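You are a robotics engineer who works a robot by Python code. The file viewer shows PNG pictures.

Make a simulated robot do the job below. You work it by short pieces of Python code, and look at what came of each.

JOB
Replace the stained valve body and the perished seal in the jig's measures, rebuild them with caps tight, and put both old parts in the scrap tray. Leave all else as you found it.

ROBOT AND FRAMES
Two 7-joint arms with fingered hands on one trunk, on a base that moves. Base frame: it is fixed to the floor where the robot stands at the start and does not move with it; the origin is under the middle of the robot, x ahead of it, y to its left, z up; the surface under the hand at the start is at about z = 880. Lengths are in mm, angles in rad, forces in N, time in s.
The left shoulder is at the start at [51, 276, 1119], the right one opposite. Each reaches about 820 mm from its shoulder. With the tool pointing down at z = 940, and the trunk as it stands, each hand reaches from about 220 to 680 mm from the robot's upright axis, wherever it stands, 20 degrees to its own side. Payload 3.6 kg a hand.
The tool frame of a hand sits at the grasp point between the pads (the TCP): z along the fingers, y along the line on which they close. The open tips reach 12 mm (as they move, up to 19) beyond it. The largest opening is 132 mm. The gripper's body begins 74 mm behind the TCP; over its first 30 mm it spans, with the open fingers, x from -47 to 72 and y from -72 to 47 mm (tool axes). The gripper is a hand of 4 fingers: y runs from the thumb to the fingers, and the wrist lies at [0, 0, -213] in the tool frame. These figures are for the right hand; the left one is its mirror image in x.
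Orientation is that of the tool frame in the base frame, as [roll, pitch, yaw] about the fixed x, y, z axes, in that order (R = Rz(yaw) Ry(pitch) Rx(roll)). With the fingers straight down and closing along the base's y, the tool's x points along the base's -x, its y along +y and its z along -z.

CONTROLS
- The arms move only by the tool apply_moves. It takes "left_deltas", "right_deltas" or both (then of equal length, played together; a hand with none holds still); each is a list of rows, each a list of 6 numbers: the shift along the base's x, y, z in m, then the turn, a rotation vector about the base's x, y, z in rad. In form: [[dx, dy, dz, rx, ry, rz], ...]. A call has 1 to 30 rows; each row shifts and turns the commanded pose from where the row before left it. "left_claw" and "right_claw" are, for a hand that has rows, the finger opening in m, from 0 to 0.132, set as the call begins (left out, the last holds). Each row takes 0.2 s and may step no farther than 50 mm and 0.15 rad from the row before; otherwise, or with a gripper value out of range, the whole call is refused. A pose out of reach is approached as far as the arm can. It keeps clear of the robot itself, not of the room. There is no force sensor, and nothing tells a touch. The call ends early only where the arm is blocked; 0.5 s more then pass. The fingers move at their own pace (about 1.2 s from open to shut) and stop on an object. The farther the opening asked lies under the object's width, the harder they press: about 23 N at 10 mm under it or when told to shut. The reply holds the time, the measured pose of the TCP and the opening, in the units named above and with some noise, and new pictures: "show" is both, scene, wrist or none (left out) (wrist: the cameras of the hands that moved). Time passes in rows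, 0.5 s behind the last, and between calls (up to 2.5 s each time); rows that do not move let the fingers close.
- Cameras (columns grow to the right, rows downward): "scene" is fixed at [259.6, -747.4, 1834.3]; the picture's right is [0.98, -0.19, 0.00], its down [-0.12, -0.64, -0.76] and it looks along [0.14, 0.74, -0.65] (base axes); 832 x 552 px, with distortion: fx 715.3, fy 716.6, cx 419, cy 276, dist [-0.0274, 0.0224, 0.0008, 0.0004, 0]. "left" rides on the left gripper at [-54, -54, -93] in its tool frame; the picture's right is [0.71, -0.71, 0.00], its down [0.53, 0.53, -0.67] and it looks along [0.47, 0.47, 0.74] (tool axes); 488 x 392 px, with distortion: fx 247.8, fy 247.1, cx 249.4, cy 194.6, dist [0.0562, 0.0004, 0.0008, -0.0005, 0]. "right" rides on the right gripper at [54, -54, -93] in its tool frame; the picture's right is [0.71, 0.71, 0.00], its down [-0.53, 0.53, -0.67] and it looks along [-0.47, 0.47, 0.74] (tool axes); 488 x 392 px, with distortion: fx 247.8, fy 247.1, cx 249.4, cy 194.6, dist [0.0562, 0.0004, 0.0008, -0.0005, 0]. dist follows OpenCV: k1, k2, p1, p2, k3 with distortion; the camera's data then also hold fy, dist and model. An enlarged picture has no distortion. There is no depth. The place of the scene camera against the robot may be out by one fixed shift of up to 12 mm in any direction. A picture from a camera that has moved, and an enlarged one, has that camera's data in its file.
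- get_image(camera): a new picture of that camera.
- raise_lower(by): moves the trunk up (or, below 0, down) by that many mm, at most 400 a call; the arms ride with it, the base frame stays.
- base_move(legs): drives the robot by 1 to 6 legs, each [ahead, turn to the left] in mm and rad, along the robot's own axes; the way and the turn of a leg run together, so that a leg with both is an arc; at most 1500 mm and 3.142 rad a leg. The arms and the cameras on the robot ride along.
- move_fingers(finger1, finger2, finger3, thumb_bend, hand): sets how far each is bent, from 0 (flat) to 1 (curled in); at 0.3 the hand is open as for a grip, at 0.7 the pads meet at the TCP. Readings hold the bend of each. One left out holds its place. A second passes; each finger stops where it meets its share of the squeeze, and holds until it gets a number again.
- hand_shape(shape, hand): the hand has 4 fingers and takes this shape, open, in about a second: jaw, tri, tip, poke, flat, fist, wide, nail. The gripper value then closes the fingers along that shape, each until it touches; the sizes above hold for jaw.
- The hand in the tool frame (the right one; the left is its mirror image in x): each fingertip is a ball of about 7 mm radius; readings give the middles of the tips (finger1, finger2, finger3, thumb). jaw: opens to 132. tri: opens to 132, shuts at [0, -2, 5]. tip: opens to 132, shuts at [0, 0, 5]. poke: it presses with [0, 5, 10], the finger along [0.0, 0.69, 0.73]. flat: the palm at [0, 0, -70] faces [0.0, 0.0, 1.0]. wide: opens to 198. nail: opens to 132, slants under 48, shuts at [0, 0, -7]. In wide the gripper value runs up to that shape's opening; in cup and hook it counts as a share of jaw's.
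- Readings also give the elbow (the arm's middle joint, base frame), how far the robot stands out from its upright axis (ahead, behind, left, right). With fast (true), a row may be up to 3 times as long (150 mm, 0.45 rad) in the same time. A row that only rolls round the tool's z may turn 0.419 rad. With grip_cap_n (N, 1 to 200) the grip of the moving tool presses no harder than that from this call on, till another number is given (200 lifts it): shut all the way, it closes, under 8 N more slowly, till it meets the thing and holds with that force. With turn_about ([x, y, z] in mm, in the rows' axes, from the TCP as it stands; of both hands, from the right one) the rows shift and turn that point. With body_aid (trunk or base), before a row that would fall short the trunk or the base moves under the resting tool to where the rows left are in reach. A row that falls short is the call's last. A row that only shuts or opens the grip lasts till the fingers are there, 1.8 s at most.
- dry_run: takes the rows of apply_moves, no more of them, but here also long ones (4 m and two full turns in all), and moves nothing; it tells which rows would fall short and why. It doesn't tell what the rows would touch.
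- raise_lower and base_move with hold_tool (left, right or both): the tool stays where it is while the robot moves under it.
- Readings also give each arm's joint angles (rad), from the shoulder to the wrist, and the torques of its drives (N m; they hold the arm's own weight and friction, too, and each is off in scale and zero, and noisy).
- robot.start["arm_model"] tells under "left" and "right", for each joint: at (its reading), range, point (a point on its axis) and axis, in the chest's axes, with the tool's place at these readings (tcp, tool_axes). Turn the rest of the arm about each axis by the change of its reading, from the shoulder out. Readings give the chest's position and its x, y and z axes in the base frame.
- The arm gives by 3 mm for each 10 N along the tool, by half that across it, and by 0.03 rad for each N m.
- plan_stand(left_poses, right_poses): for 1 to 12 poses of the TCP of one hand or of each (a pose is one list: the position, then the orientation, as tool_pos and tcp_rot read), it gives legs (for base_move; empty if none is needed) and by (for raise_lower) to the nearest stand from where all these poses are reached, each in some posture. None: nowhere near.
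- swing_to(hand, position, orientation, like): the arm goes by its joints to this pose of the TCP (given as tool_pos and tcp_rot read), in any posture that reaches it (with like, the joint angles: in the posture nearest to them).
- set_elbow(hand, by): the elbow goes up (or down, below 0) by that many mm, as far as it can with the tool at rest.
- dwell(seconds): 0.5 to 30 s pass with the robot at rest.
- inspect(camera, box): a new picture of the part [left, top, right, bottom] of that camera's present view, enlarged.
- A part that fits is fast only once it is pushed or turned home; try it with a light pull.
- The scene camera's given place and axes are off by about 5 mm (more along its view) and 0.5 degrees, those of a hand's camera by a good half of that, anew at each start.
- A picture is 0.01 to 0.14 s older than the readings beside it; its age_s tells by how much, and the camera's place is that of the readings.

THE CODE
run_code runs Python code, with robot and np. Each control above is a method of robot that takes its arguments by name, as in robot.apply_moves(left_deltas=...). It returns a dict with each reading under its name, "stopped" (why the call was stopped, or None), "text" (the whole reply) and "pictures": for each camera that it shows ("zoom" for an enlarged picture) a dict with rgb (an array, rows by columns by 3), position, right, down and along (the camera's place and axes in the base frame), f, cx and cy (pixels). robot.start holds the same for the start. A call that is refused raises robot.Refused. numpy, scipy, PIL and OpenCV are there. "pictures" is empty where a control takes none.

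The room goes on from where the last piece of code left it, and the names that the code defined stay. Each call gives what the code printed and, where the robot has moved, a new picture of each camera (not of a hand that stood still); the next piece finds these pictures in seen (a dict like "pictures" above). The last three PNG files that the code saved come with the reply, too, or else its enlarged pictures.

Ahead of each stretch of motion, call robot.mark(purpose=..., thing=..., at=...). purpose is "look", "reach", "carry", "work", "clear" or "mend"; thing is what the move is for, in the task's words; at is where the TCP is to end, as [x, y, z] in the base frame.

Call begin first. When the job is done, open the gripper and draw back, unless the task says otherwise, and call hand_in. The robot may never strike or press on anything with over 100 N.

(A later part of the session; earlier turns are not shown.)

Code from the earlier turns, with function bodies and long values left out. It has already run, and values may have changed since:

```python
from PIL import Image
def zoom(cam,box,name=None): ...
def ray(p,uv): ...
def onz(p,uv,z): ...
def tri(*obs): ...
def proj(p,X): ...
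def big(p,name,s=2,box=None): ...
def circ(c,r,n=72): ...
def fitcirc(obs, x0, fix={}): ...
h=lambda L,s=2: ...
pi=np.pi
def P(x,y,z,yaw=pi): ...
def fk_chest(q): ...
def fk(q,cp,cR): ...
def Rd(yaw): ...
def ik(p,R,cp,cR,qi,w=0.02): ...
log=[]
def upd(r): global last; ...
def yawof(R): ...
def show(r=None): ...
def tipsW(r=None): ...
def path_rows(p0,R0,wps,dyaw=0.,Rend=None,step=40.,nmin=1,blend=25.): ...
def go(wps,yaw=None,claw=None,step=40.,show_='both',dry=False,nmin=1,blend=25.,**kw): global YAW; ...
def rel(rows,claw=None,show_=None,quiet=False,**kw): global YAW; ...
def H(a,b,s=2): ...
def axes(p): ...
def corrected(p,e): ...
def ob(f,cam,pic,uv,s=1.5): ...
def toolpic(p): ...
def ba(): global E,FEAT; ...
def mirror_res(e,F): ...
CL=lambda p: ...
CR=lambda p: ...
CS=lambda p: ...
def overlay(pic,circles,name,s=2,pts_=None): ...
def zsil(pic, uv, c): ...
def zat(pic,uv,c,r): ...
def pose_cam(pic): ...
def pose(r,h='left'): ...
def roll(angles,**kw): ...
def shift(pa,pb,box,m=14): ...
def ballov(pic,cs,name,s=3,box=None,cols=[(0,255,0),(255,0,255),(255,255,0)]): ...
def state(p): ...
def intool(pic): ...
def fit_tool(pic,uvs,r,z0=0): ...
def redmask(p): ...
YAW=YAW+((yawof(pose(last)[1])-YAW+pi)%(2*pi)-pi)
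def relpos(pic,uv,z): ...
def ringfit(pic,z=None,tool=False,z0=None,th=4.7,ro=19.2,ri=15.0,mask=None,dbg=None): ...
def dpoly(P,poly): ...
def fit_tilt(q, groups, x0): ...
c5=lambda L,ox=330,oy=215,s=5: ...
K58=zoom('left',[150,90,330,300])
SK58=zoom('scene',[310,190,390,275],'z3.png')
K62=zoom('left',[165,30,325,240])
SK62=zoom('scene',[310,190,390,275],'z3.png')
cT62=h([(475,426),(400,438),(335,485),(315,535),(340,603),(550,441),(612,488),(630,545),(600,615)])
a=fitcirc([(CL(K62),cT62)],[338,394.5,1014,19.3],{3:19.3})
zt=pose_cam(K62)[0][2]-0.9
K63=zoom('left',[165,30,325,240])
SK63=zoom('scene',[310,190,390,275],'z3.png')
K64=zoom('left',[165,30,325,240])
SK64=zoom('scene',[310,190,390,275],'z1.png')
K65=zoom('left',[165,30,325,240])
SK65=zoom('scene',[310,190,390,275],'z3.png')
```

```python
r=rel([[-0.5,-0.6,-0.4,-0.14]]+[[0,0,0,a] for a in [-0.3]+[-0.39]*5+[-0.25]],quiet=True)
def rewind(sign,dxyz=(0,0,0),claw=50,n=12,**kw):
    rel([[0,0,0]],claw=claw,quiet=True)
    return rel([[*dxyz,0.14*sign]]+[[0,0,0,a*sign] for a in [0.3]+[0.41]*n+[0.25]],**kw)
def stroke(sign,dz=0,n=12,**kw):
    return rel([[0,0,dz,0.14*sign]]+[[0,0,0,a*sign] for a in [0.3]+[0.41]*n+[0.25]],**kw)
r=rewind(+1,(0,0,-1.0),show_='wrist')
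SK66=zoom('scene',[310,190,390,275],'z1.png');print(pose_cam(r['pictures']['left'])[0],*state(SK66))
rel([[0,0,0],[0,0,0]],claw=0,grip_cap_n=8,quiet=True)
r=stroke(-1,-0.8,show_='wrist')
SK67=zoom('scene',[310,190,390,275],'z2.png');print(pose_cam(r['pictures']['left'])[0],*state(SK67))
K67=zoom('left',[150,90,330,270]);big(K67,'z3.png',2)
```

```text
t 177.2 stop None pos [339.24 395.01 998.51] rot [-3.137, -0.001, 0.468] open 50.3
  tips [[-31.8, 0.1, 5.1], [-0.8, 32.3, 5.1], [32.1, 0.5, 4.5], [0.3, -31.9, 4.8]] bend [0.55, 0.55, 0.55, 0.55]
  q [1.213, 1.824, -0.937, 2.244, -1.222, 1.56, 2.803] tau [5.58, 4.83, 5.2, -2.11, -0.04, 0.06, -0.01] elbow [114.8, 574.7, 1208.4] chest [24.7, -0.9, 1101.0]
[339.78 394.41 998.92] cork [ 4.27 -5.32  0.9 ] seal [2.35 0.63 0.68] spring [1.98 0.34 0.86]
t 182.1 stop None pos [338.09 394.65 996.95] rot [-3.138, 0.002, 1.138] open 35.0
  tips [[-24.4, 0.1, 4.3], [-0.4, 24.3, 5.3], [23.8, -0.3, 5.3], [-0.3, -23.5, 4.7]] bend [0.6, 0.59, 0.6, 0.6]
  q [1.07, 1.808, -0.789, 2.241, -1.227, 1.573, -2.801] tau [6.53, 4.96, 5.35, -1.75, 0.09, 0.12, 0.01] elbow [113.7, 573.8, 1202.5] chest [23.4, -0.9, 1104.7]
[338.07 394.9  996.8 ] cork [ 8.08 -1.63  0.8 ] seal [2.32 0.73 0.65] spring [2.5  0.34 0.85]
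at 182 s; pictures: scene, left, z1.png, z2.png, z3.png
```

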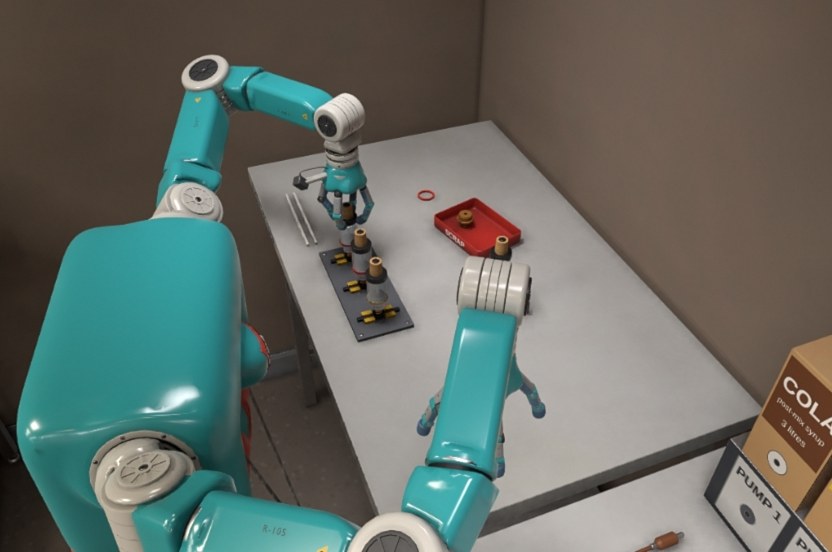

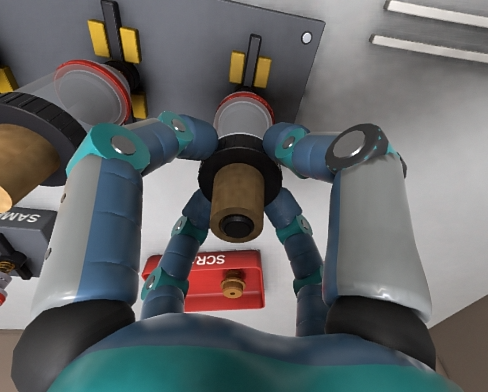

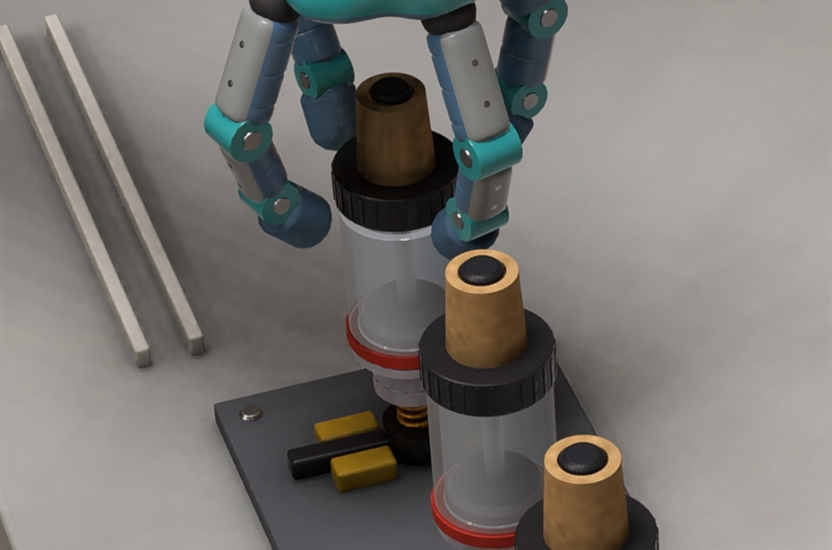

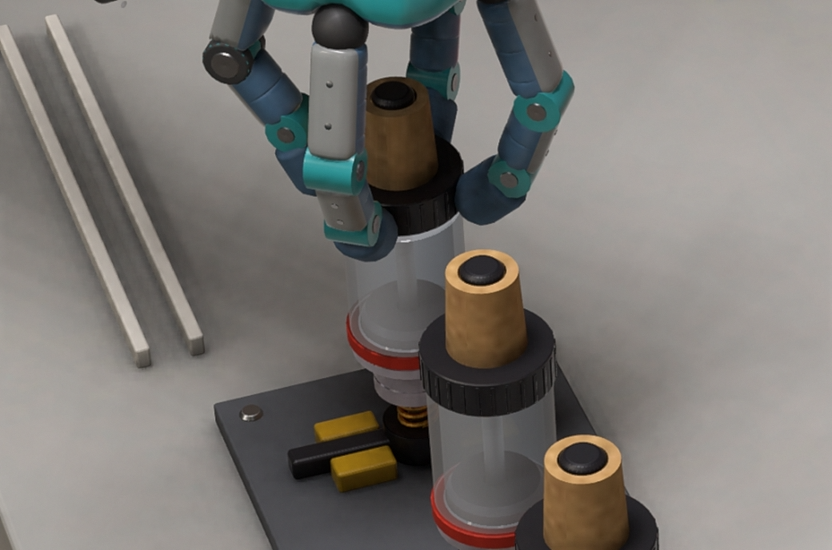

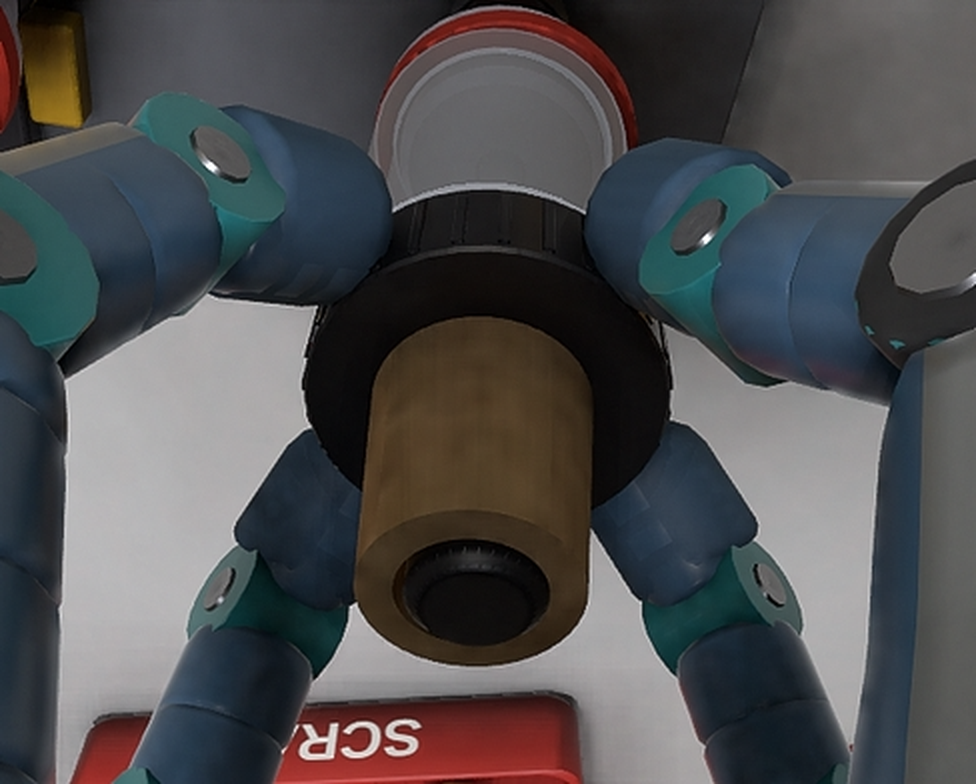

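```python
r=rewind(+1,(-0.6,-0.2,-0.6),show_='wrist')
SK68=zoom('scene',[310,190,390,275],'z1.png');print(pose_cam(r['pictures']['left'])[0],*state(SK68))
rel([[0,0,0],[0,0,0]],claw=0,grip_cap_n=12,quiet=True,show_='wrist')
K68=zoom('left',[150,90,330,270])
r=rel([[0,0,-0.4,-0.14]]+[[0,0,0,a] for a in [-0.3]+[-0.38]*6+[-0.25]],show_='wrist')
K69=zoom('left',[150,90,330,270]);SK69=zoom('scene',[310,190,390,275],'z2.png');print(*state(SK69))
def ribs(pics,name):
    ims=[Image.fromarray(p['rgb']).crop((170,60,320,150)).resize((600,360),Image.LANCZOS).point(lambda v:255*(v/255)**0.55) for p in pics]
    W=Image.new('RGB',(600,360*len(ims)))
    for i,m in enumerate(ims): W.paste(m,(0,360*i))
    W.save(name)
ribs([K68,K69],'z3.png')
```

```text
t 186.8 stop None pos [337.4  393.27 996.62] rot [-3.14, 0.002, 0.468] open 49.1
  tips [[-30.7, 0.4, 5.2], [-0.2, 30.8, 5.0], [30.4, -0.1, 6.1], [-0.2, -31.5, 4.7]] bend [0.55, 0.55, 0.55, 0.55]
  q [1.129, 1.819, -0.859, 2.248, -1.229, 1.559, 2.81] tau [5.78, 5.35, 4.9, -1.75, -0.08, 0.05, 0.03] elbow [111.9, 577.2, 1207.7] chest [23.4, -1.0, 1104.7]
[337.1  392.35 996.53] cork [ 5.83 -3.04  0.91] seal [1.91 0.08 0.68] spring [2.44 0.07 0.88]
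t 190.2 stop None pos [337.15 393.27 996.04] rot [-3.141, -0.002, -2.502] open 34.6
  tips [[-25.0, 0.4, 4.8], [0.3, 23.2, 4.8], [23.3, -0.3, 5.9], [-0.1, -23.6, 4.6]] bend [0.6, 0.6, 0.6, 0.59]
  q [0.988, 1.803, -0.703, 2.241, -1.23, 1.576, -0.155] tau [5.96, 5.94, 5.09, -1.98, -0.12, -0.08, -0.04] elbow [112.3, 575.3, 1198.9] chest [23.4, -0.9, 1104.7]
cork [ 2.74 -2.89  0.94] seal [ 0.99 -0.06  0.71] spring [ 1.13 -0.41  0.87]
at 190 s; pictures: scene, left, z1.png, z2.png, z3.png
```

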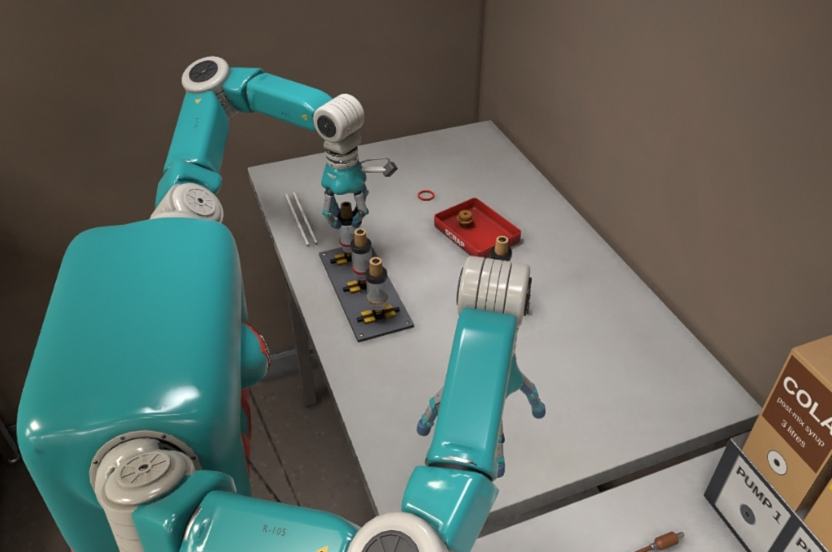

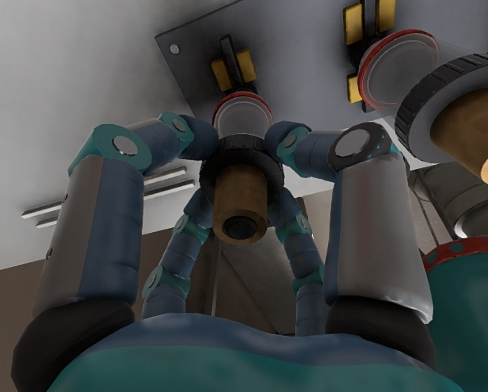

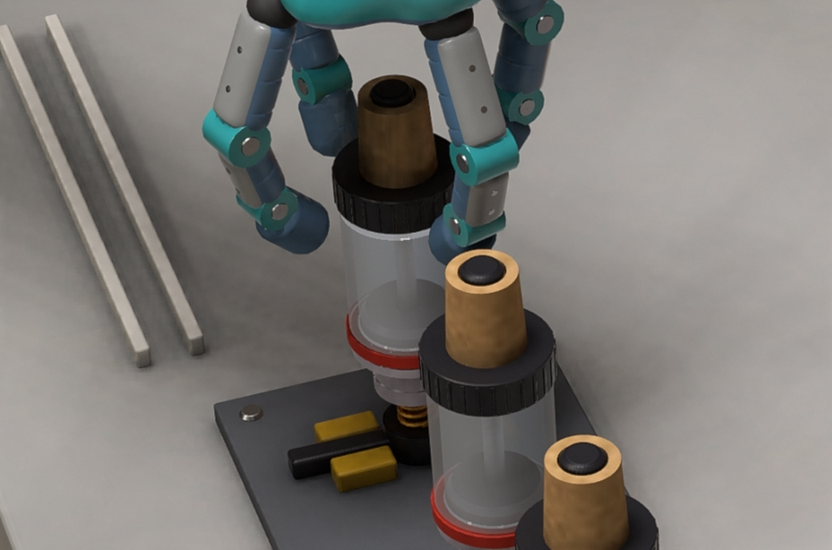

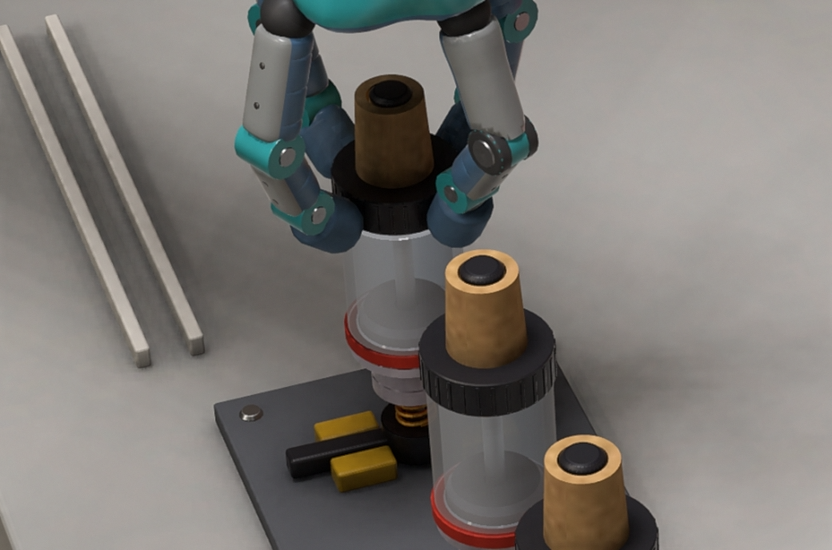

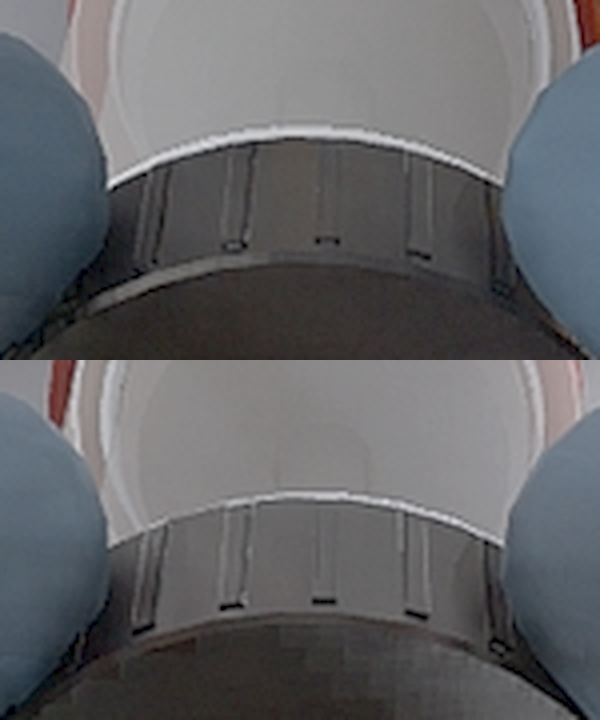

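```python
r=rel([[0.4,0.7,-0.4,-0.14]]+[[0,0,0,a] for a in [-0.3]+[-0.39]*5+[-0.25]],show_='wrist')
K70=zoom('left',[150,90,330,270]);SK70=zoom('scene',[310,190,390,275],'z1.png');print(*state(SK70))
ribs([K69,K70],'z2.png')
```

```text
t 192.2 stop None pos [338.38 395.03 995.81] rot [-3.139, 0.001, 1.137] open 34.6
  tips [[-25.0, 0.4, 4.8], [0.3, 23.2, 4.8], [23.3, -0.3, 5.9], [-0.1, -23.6, 4.6]] bend [0.6, 0.6, 0.6, 0.59]
  q [0.995, 1.801, -0.716, 2.238, -1.232, 1.578, -2.801] tau [5.35, 6.94, 5.47, -2.09, -0.11, 0.11, 0.02] elbow [113.9, 573.6, 1199.1] chest [23.4, -1.1, 1104.9]
cork [ 6.08 -3.32  0.73] seal [ 0.42 -0.87  0.7 ] spring [ 0.97 -0.39  0.87]
at 192 s; pictures: scene, left, z1.png, z2.png
```

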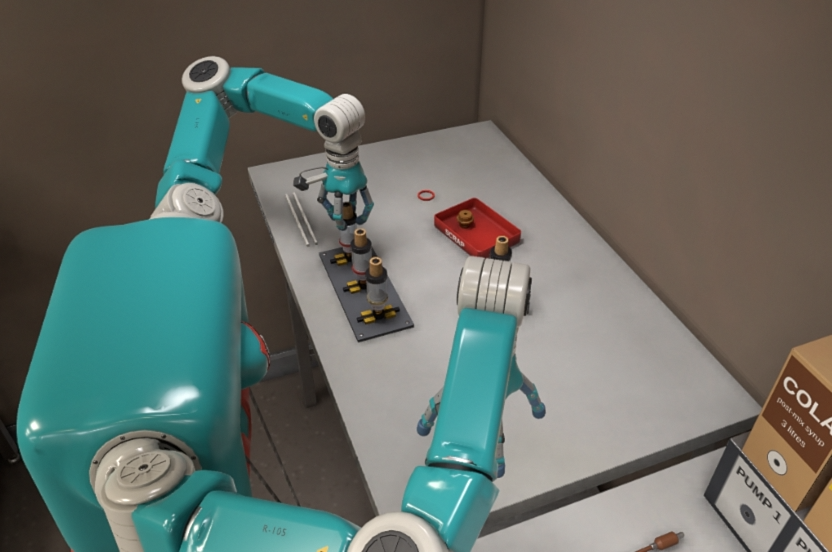

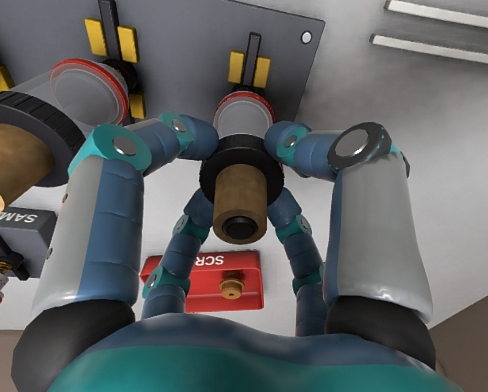

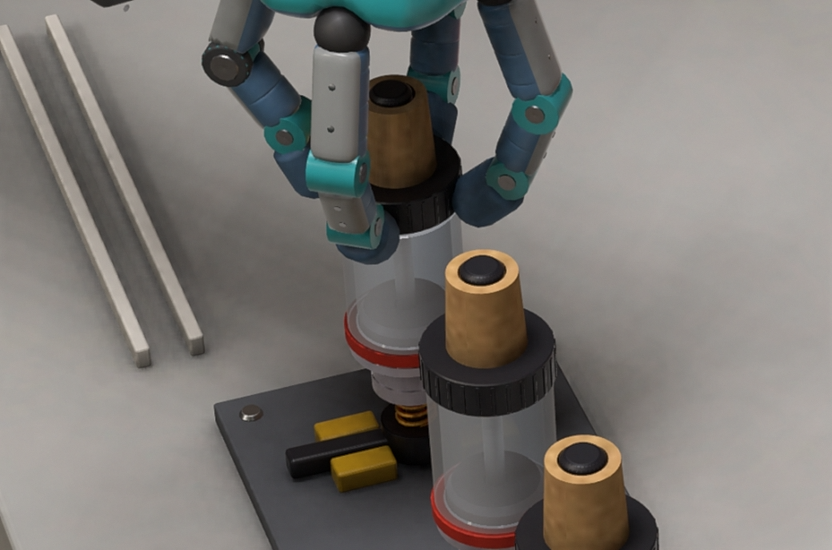

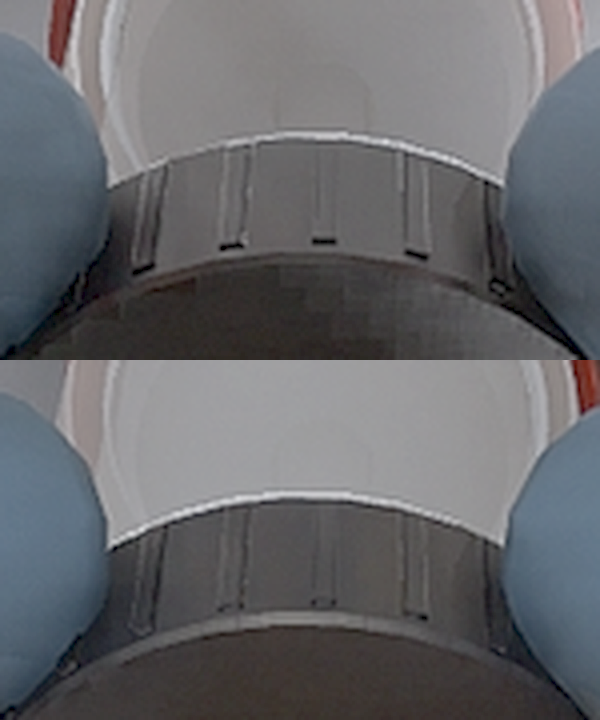

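```python
r=rewind(+1,(0,0,-0.6),show_='wrist')
SK71=zoom('scene',[310,190,390,275]);print(*state(SK71))
rel([[0,0,0],[0,0,0]],claw=0,grip_cap_n=22,quiet=True,show_='wrist')
K71=zoom('left',[150,90,330,270])
r=rel([[0,0,-0.4,-0.14]]+[[0,0,0,a] for a in [-0.3]+[-0.38]*6+[-0.25]],show_='wrist')
K72=zoom('left',[150,90,330,270]);SK72=zoom('scene',[310,190,390,275],'z1.png');print(*state(SK72))
ribs([K71,K72],'z2.png')
```

```text
t 196.8 stop None pos [337.42 393.47 995.17] rot [-3.137, 0.004, 0.47] open 49.1
  tips [[-31.1, -0.2, 5.0], [-0.2, 32.3, 6.8], [32.4, 0.1, 5.8], [0.0, -31.7, 4.4]] bend [0.55, 0.55, 0.55, 0.55]
  q [1.093, 1.81, -0.822, 2.246, -1.232, 1.566, 2.815] tau [6.37, 5.28, 5.14, -2.33, -0.08, 0.12, 0.04] elbow [113.0, 574.3, 1203.6] chest [23.4, -1.0, 1104.8]
cork [ 4.07 -0.58  0.9 ] seal [-0.02  0.82  0.68] spring [0.46 0.77 0.88]
t 200.3 stop None pos [338.13 395.47 994.85] rot [-3.137, 0.001, -2.502] open 33.2
  tips [[-23.3, -0.3, 4.7], [-0.7, 23.3, 5.0], [23.2, 0.8, 5.2], [0.3, -23.5, 4.9]] bend [0.6, 0.6, 0.6, 0.6]
  q [1.038, 1.815, -0.766, 2.244, -1.23, 1.559, -0.164] tau [5.88, 5.59, 5.72, -2.38, -0.14, 0.14, -0.07] elbow [111.9, 576.6, 1200.6] chest [23.5, -0.9, 1104.3]
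cork [ 4.68 -2.19  0.94] seal [ 1.94 -1.02  0.72] spring [ 0.36 -0.68  0.88]
at 200 s; pictures: scene, left, z1.png, z2.png
```

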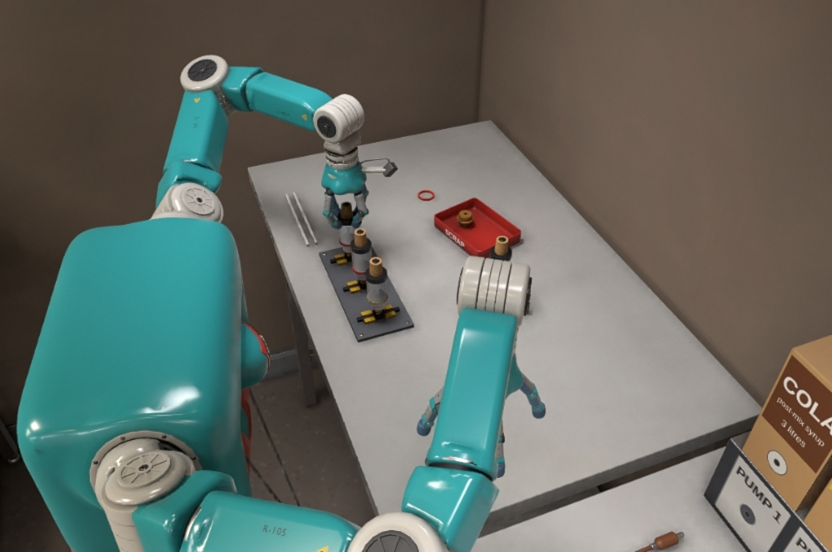

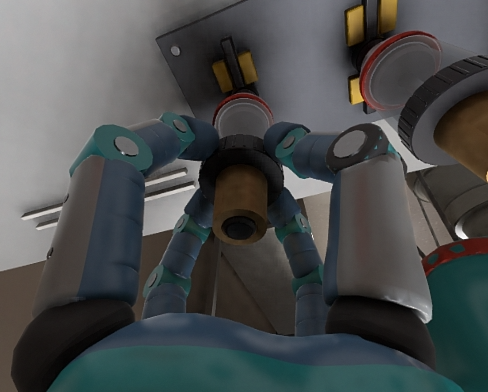

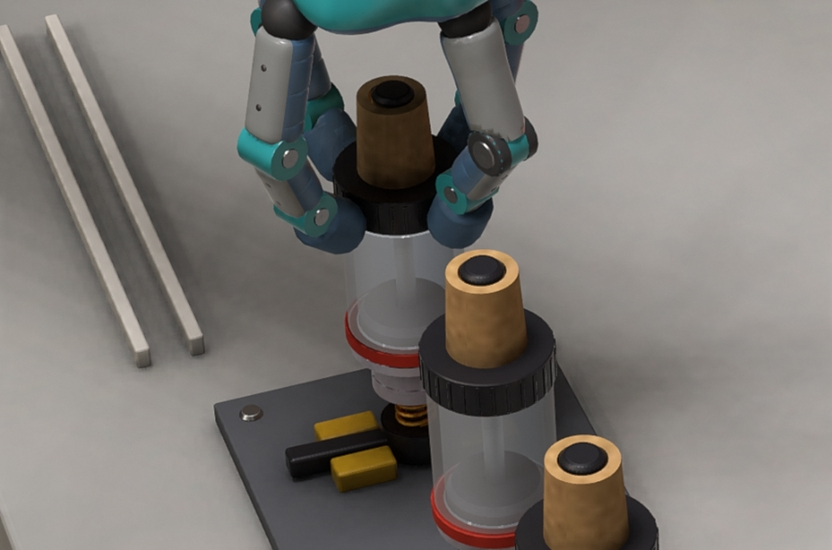

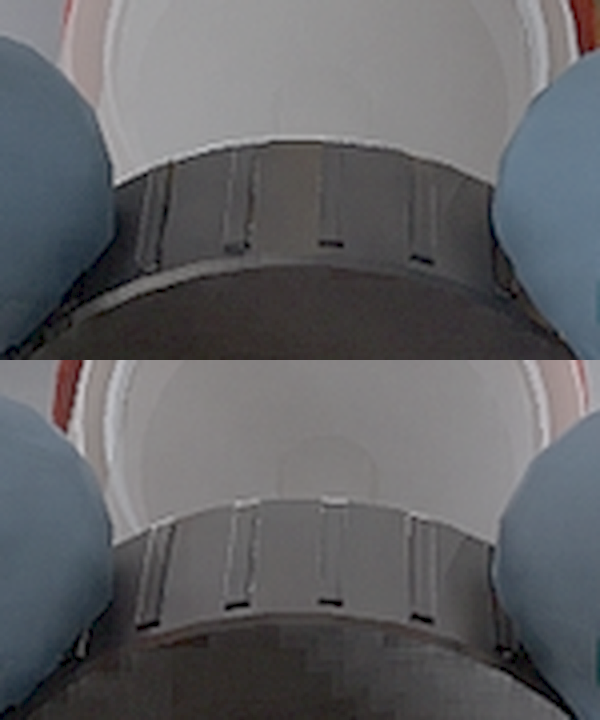

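```python
def turn_until(rows_list,thr=0.2):
    pics=[]
    for rows in rows_list:
        r=rel([[0,0,0,a] for a in rows],show_='wrist',quiet=True)
        err=((yawof(pose(r)[1])-YAW+pi)%(2*pi)-pi)
        print('q7',r['left_joint angles'][6],'tau7',r['left_joint torques'][6],'yaw lag',round(err,3),'open',r['left_opening'],'stop',r['stopped'],pose(r)[0])
        pics.append(zoom('left',[150,90,330,270]))
        if abs(r['left_joint torques'][6])>thr or r['stopped']: break
    return pics
ps=turn_until([[-0.25,-0.4,-0.4,-0.27]]*2)
SK73=zoom('scene',[310,190,390,275],'z1.png');print(*state(SK73))
ribs([K72]+ps,'z2.png')
```

```text
q7 -1.478 tau7 -0.12 yaw lag 0.004 open 34.0 stop None [338.98 395.12 994.76]
q7 -2.8 tau7 -0.07 yaw lag -0.005 open 34.2 stop None [338.95 395.44 994.24]
cork [ 5.83 -1.43  0.73] seal [ 0.47 -0.8   0.69] spring [ 0.5  -0.87  0.88]
at 203 s; pictures: scene, left, z1.png, z2.png
```

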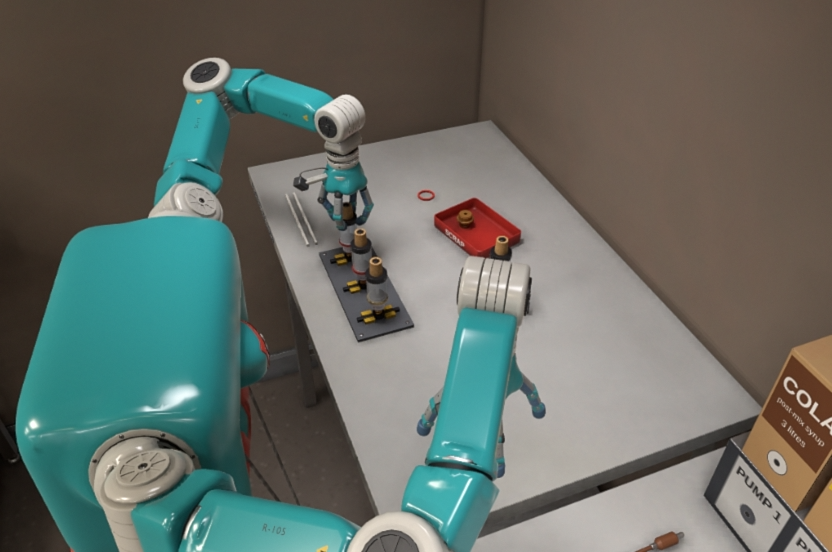

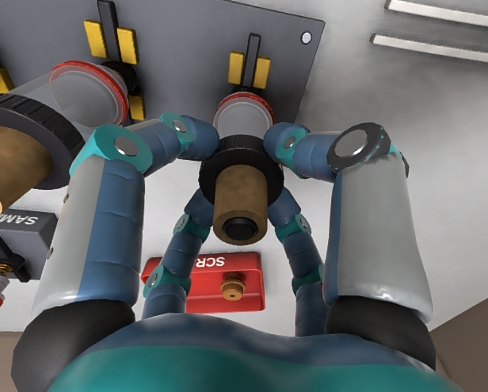

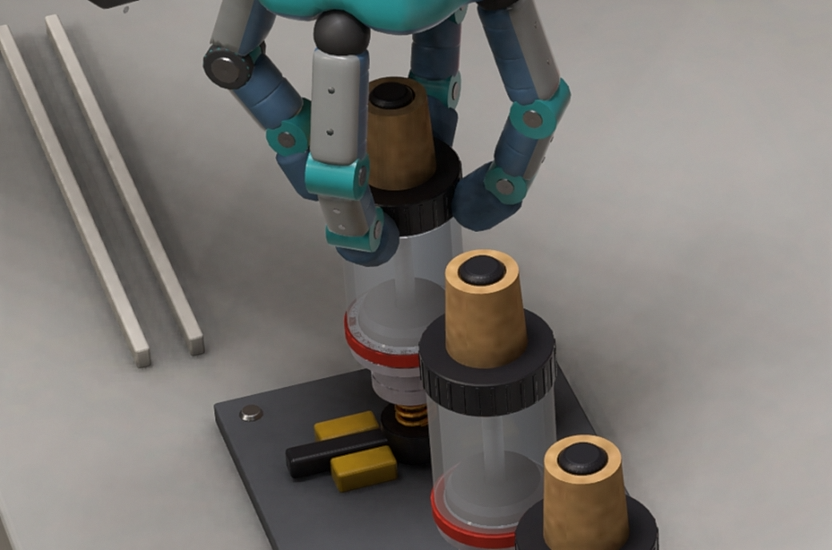

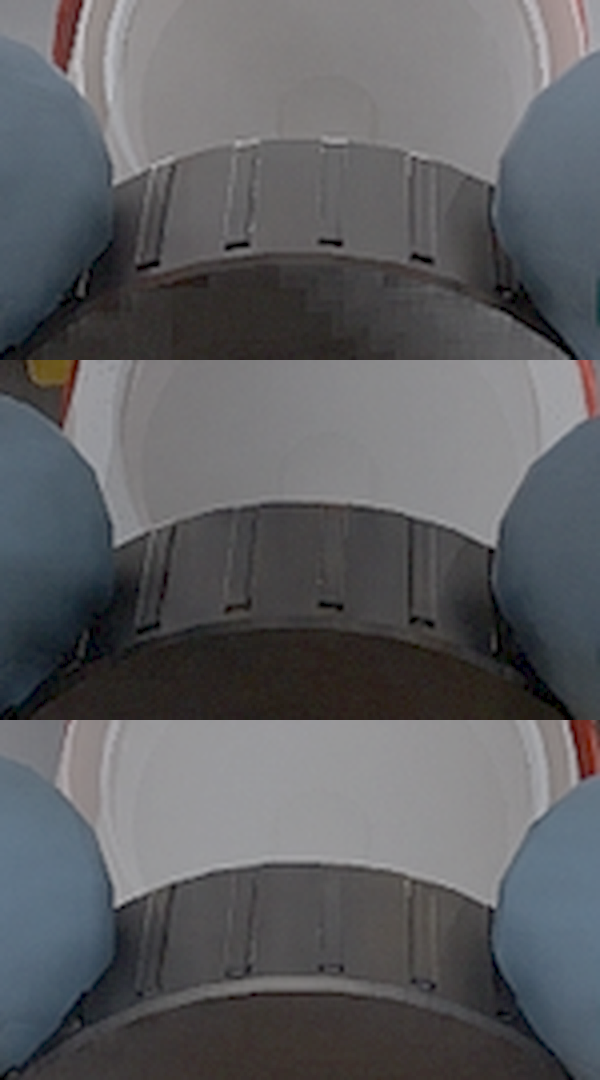

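```python
r=rewind(+1,(-0.4,-0.4,0),quiet=True)
rel([[0,0,0],[0,0,0]],claw=0,grip_cap_n=22,quiet=True,show_='wrist')
K74=zoom('left',[150,90,330,270])
ps=turn_until([[-0.25,-0.4,-0.4,-0.25]]+[[-0.25,-0.35,-0.25]]*5)
SK74=zoom('scene',[310,190,390,275],'z1.png');print(*state(SK74))
ribs(([K74]+ps)[-4:],'z2.png')
```

```text
q7 1.504 tau7 -0.02 yaw lag -0.005 open 33.0 stop None [338.01 394.58 995.57]
q7 0.66 tau7 -0.04 yaw lag -0.003 open 33.0 stop None [337.56 394.6  994.59]
q7 -0.188 tau7 -0.04 yaw lag -0.001 open 30.7 stop None [337.37 394.38 995.06]
q7 -1.047 tau7 0.03 yaw lag -0.002 open 30.7 stop None [336.71 395.07 995.44]
q7 -1.89 tau7 -0.01 yaw lag 0.003 open 29.6 stop None [337.41 395.07 995.23]
q7 -2.735 tau7 -0.03 yaw lag 0.002 open 29.6 stop None [338.29 394.49 994.91]
cork [7.94 3.15 0.62] seal [ 3.73 -1.65  0.62] spring [ 0.39 -0.45  0.87]
at 217 s; pictures: scene, left, z1.png, z2.png
```

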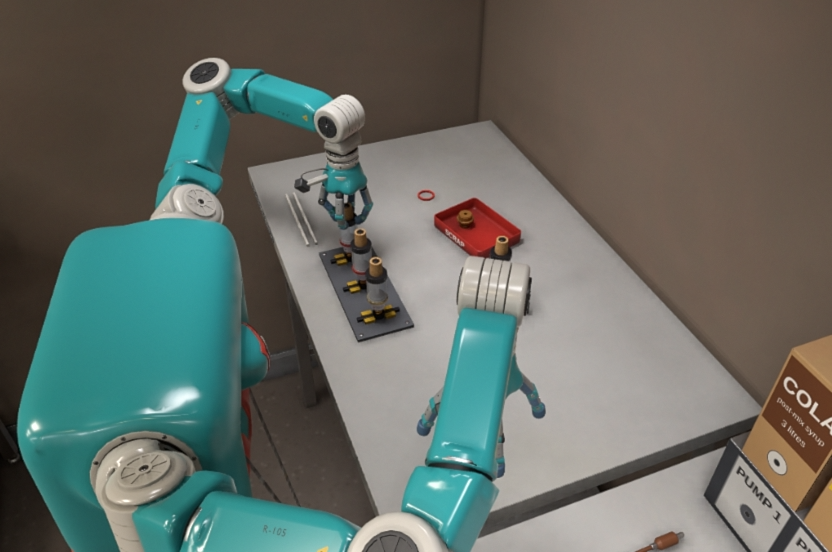

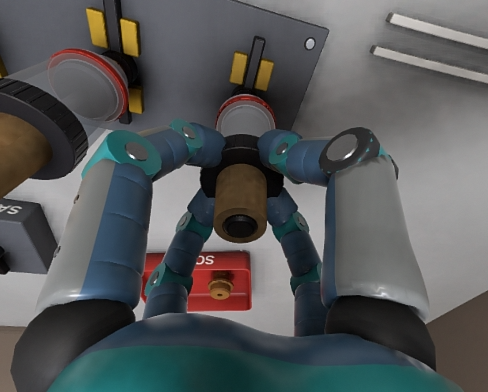

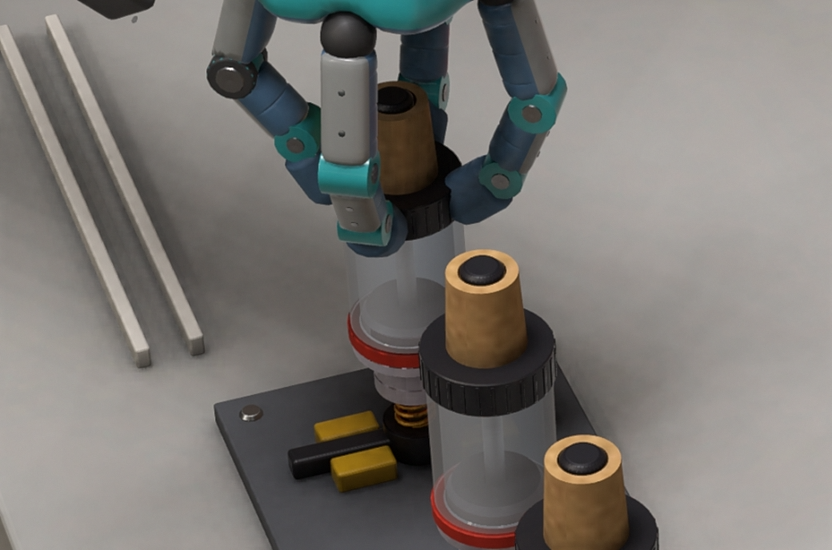

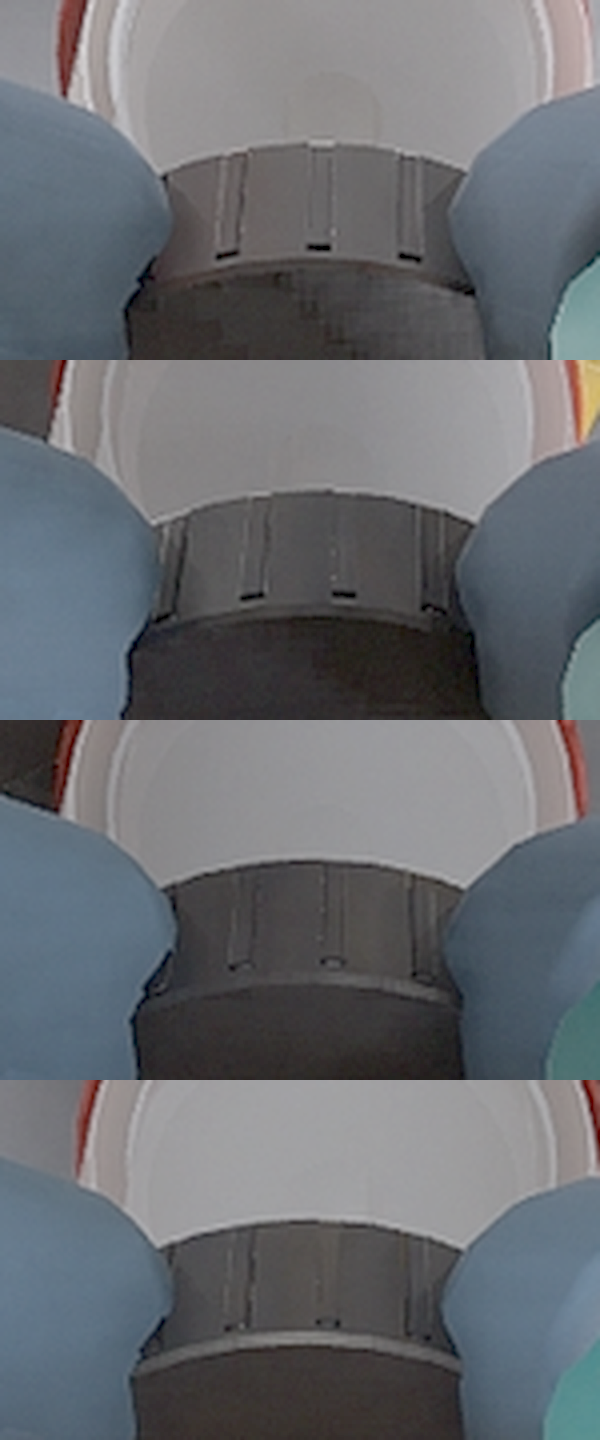

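```python
allp=[K74]+ps
ims=[Image.fromarray(p['rgb']).crop((130,0,370,345)).resize((480,690),Image.LANCZOS).point(lambda v:255*(v/255)**0.55) for p in allp]
W=Image.new('RGB',(480*4,1380))
for i,m in enumerate(ims): W.paste(m,(480*(i%4),690*(i//4)))
W.save('z1.png')
for l in log[-7:]: print(l['left_fingertips'],l['left_bend'],l['left_joint torques'])
big(SK74,'z2.png',3,(280,60,540,480))
```

```text
[[-23.9, -0.2, 4.4], [0.2, 22.8, 5.0], [22.9, 0.1, 5.2], [0.2, -22.6, 4.6]] [0.6, 0.6, 0.6, 0.6] [5.35, 5.46, 4.9, -1.97, -0.12, -0.03, -0.06]
[[-23.9, -0.2, 4.4], [0.2, 22.8, 5.0], [22.9, 0.1, 5.2], [-0.4, -22.1, 4.4]] [0.6, 0.6, 0.6, 0.6] [5.42, 6.2, 5.31, -2.29, -0.09, -0.06, -0.02]
[[-23.9, -0.2, 4.4], [0.2, 22.8, 5.0], [22.9, 0.1, 5.2], [-0.4, -22.1, 4.4]] [0.6, 0.6, 0.6, 0.6] [5.29, 6.11, 5.88, -2.34, -0.13, 0.06, -0.04]
[[-18.7, -0.3, 4.0], [-0.4, 20.2, 4.3], [21.5, 0.5, 3.3], [0.0, -19.4, 3.6]] [0.63, 0.62, 0.62, 0.61] [5.68, 6.09, 5.11, -1.77, 0.01, -0.01, -0.04]
[[-18.7, -0.3, 4.0], [-0.4, 20.2, 4.3], [21.5, 0.5, 3.3], [0.0, -19.4, 3.6]] [0.64, 0.62, 0.62, 0.61] [5.21, 5.91, 5.33, -2.14, -0.18, 0.28, 0.03]
[[-18.7, -0.3, 4.0], [-0.4, 20.2, 4.3], [20.4, 0.4, 4.6], [0.0, -19.4, 3.6]] [0.63, 0.63, 0.63, 0.61] [6.17, 5.91, 5.39, -2.39, -0.24, 0.14, -0.01]
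[[-18.7, -0.3, 4.0], [-0.4, 20.2, 4.3], [20.4, 0.4, 4.6], [0.0, -19.4, 3.6]] [0.63, 0.63, 0.63, 0.61] [6.18, 6.01, 5.42, -1.88, -0.25, 0.04, -0.03]
at 217 s; pictures: z1.png, z2.png
```

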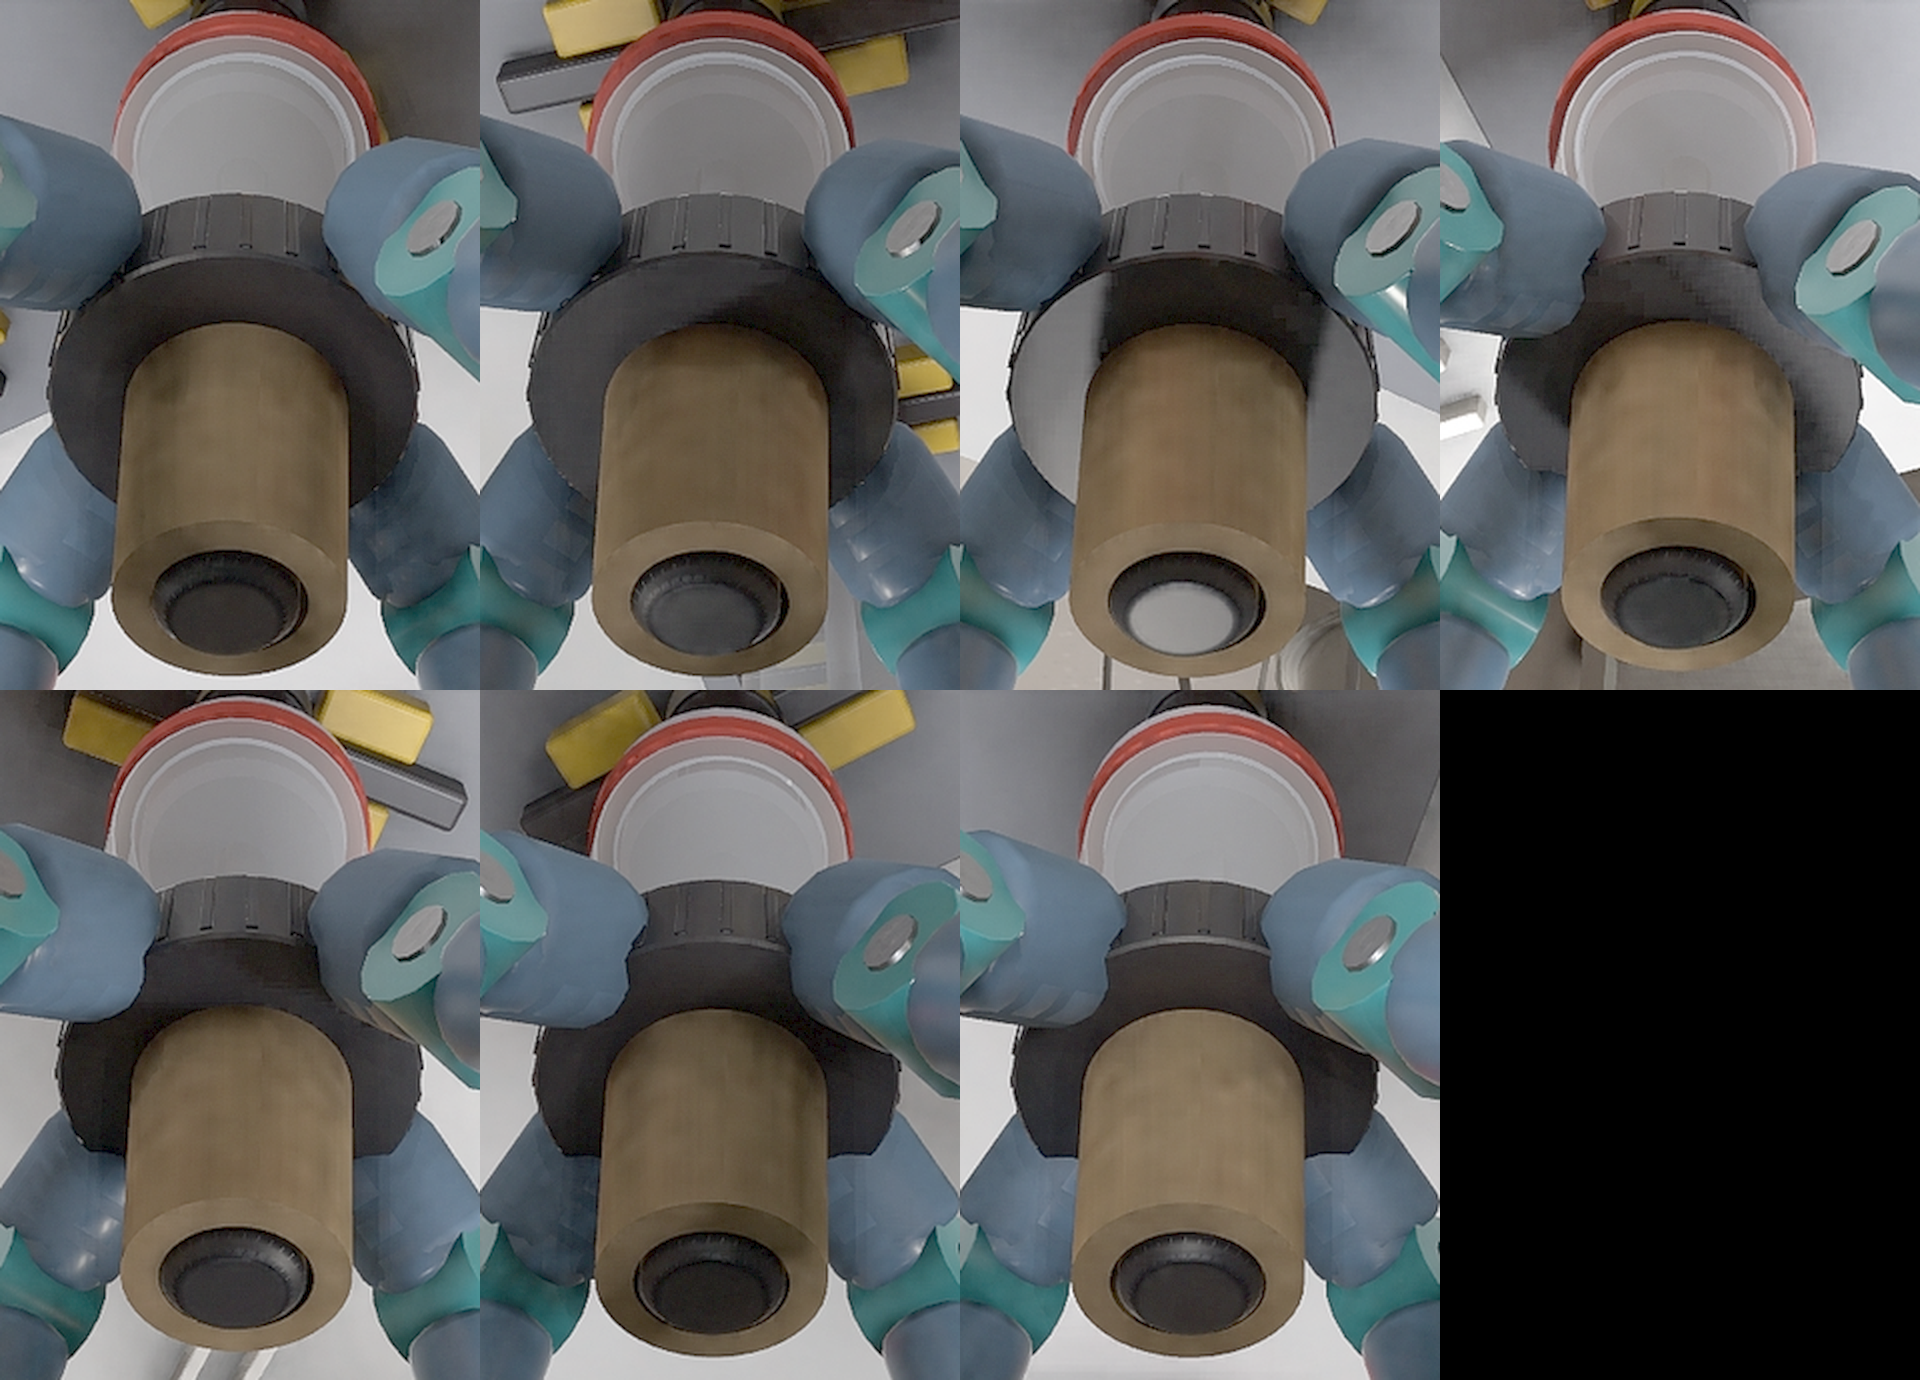

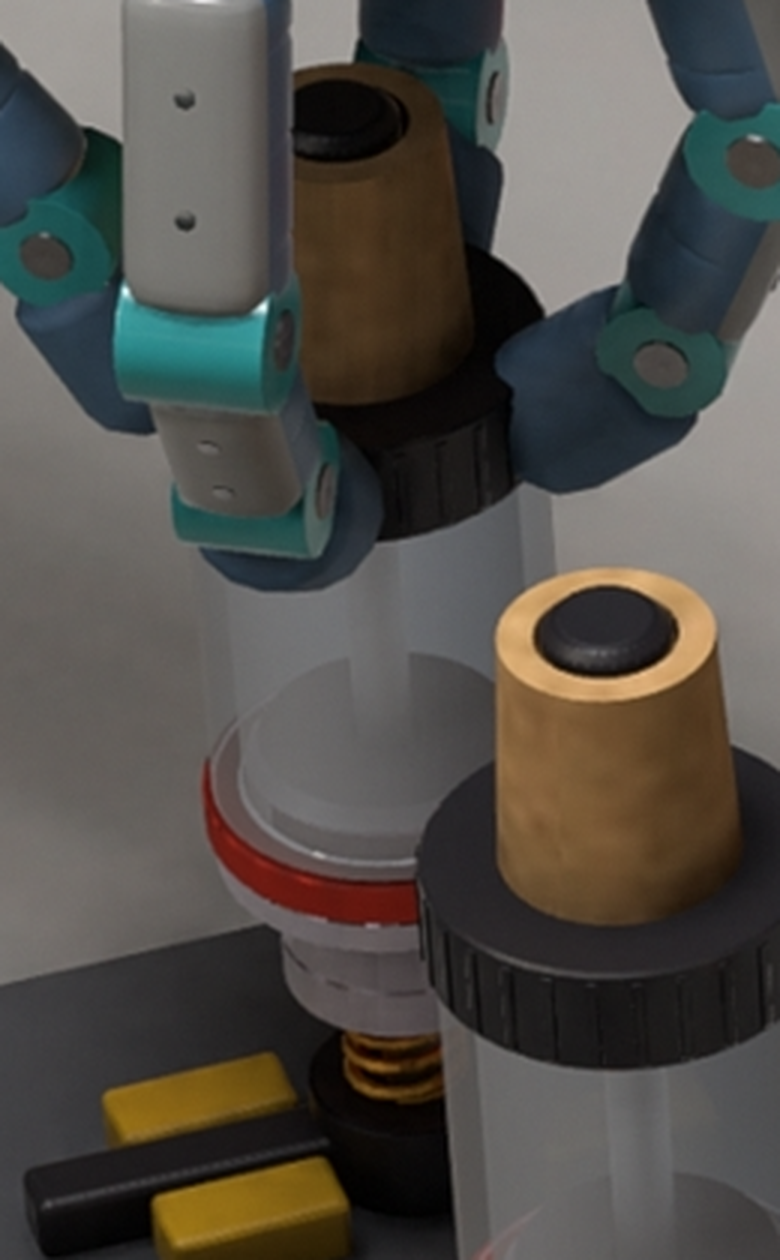

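```python
r=rel([[0,0,0]],claw=50,show_='wrist')
K75=zoom('left',[150,90,330,270]);SK75=zoom('scene',[310,190,390,275]);print(*state(SK75))
rel([[-0.2,0.2,-1.5,0.14],[0,0,0,0.36]],quiet=True)
rel([[0,0,0],[0,0,0]],claw=0,grip_cap_n=200,show_='wrist')
K76=zoom('left',[150,90,330,270])
r=rel([[0,0,0,-0.15],[0,0,0,-0.2],[0,0,0,-0.15]],show_='wrist')
K77=zoom('left',[150,90,330,270]);SK77=zoom('scene',[310,190,390,275],'z1.png');print(*state(SK77))
ribs([K75,K76,K77],'z2.png')
ims=[Image.fromarray(p['rgb']).crop((130,0,370,360)).resize((480,720),Image.LANCZOS).point(lambda v:255*(v/255)**0.55) for p in (K75,K76,K77)]
W=Image.new('RGB',(480*3,720))
for i,m in enumerate(ims): W.paste(m,(480*i,0))
W.save('z3.png')
```

```text
t 217.6 stop None pos [337.86 394.02 995.7 ] rot [-3.136, 0.003, 1.201] open 50.0
  tips [[-31.5, 0.0, 4.6], [0.2, 31.5, 4.8], [31.5, -0.1, 5.4], [0.7, -32.3, 5.8]] bend [0.55, 0.55, 0.55, 0.55]
  q [0.977, 1.796, -0.688, 2.238, -1.23, 1.588, -2.73] tau [5.19, 6.45, 5.12, -1.85, -0.15, 0.02, 0.02] elbow [115.1, 576.2, 1195.1] chest [24.7, -0.4, 1102.4]
cork [4.53 3.17 0.69] seal [ 2.37 -1.36  0.62] spring [-2.97  0.01  0.9 ]
t 219.8 stop None pos [338.04 394.34 993.71] rot [-3.133, 0.002, 1.696] open 33.3
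  tips [[-18.8, -0.3, 2.9], [0.0, 19.4, 3.1], [19.4, 0.4, 3.6], [-0.4, -19.2, 3.7]] bend [0.63, 0.64, 0.63, 0.61]
  q [0.976, 1.799, -0.693, 2.238, -1.23, 1.581, -2.241] tau [5.2, 5.52, 5.0, -2.54, -0.11, 0.11, 0.04] elbow [114.0, 574.7, 1196.5] chest [24.8, -0.4, 1102.4]
t 221.3 stop None pos [337.48 394.99 993.42] rot [-3.139, 0.0, 1.201] open 32.7
  tips [[-18.8, -0.3, 2.9], [0.0, 19.4, 3.1], [19.9, 0.2, 2.6], [-0.4, -19.2, 3.7]] bend [0.64, 0.63, 0.63, 0.61]
  q [0.963, 1.799, -0.691, 2.243, -1.241, 1.573, -2.735] tau [5.49, 6.25, 4.59, -2.03, 0.03, 0.09, -0.06] elbow [112.6, 578.3, 1197.7] chest [23.7, -0.6, 1106.7]
cork [3.23 1.91 0.61] seal [-0.48 -0.95  0.73] spring [-2.42 -0.54  0.86]
at 221 s; pictures: scene, left, z1.png, z2.png, z3.png
```

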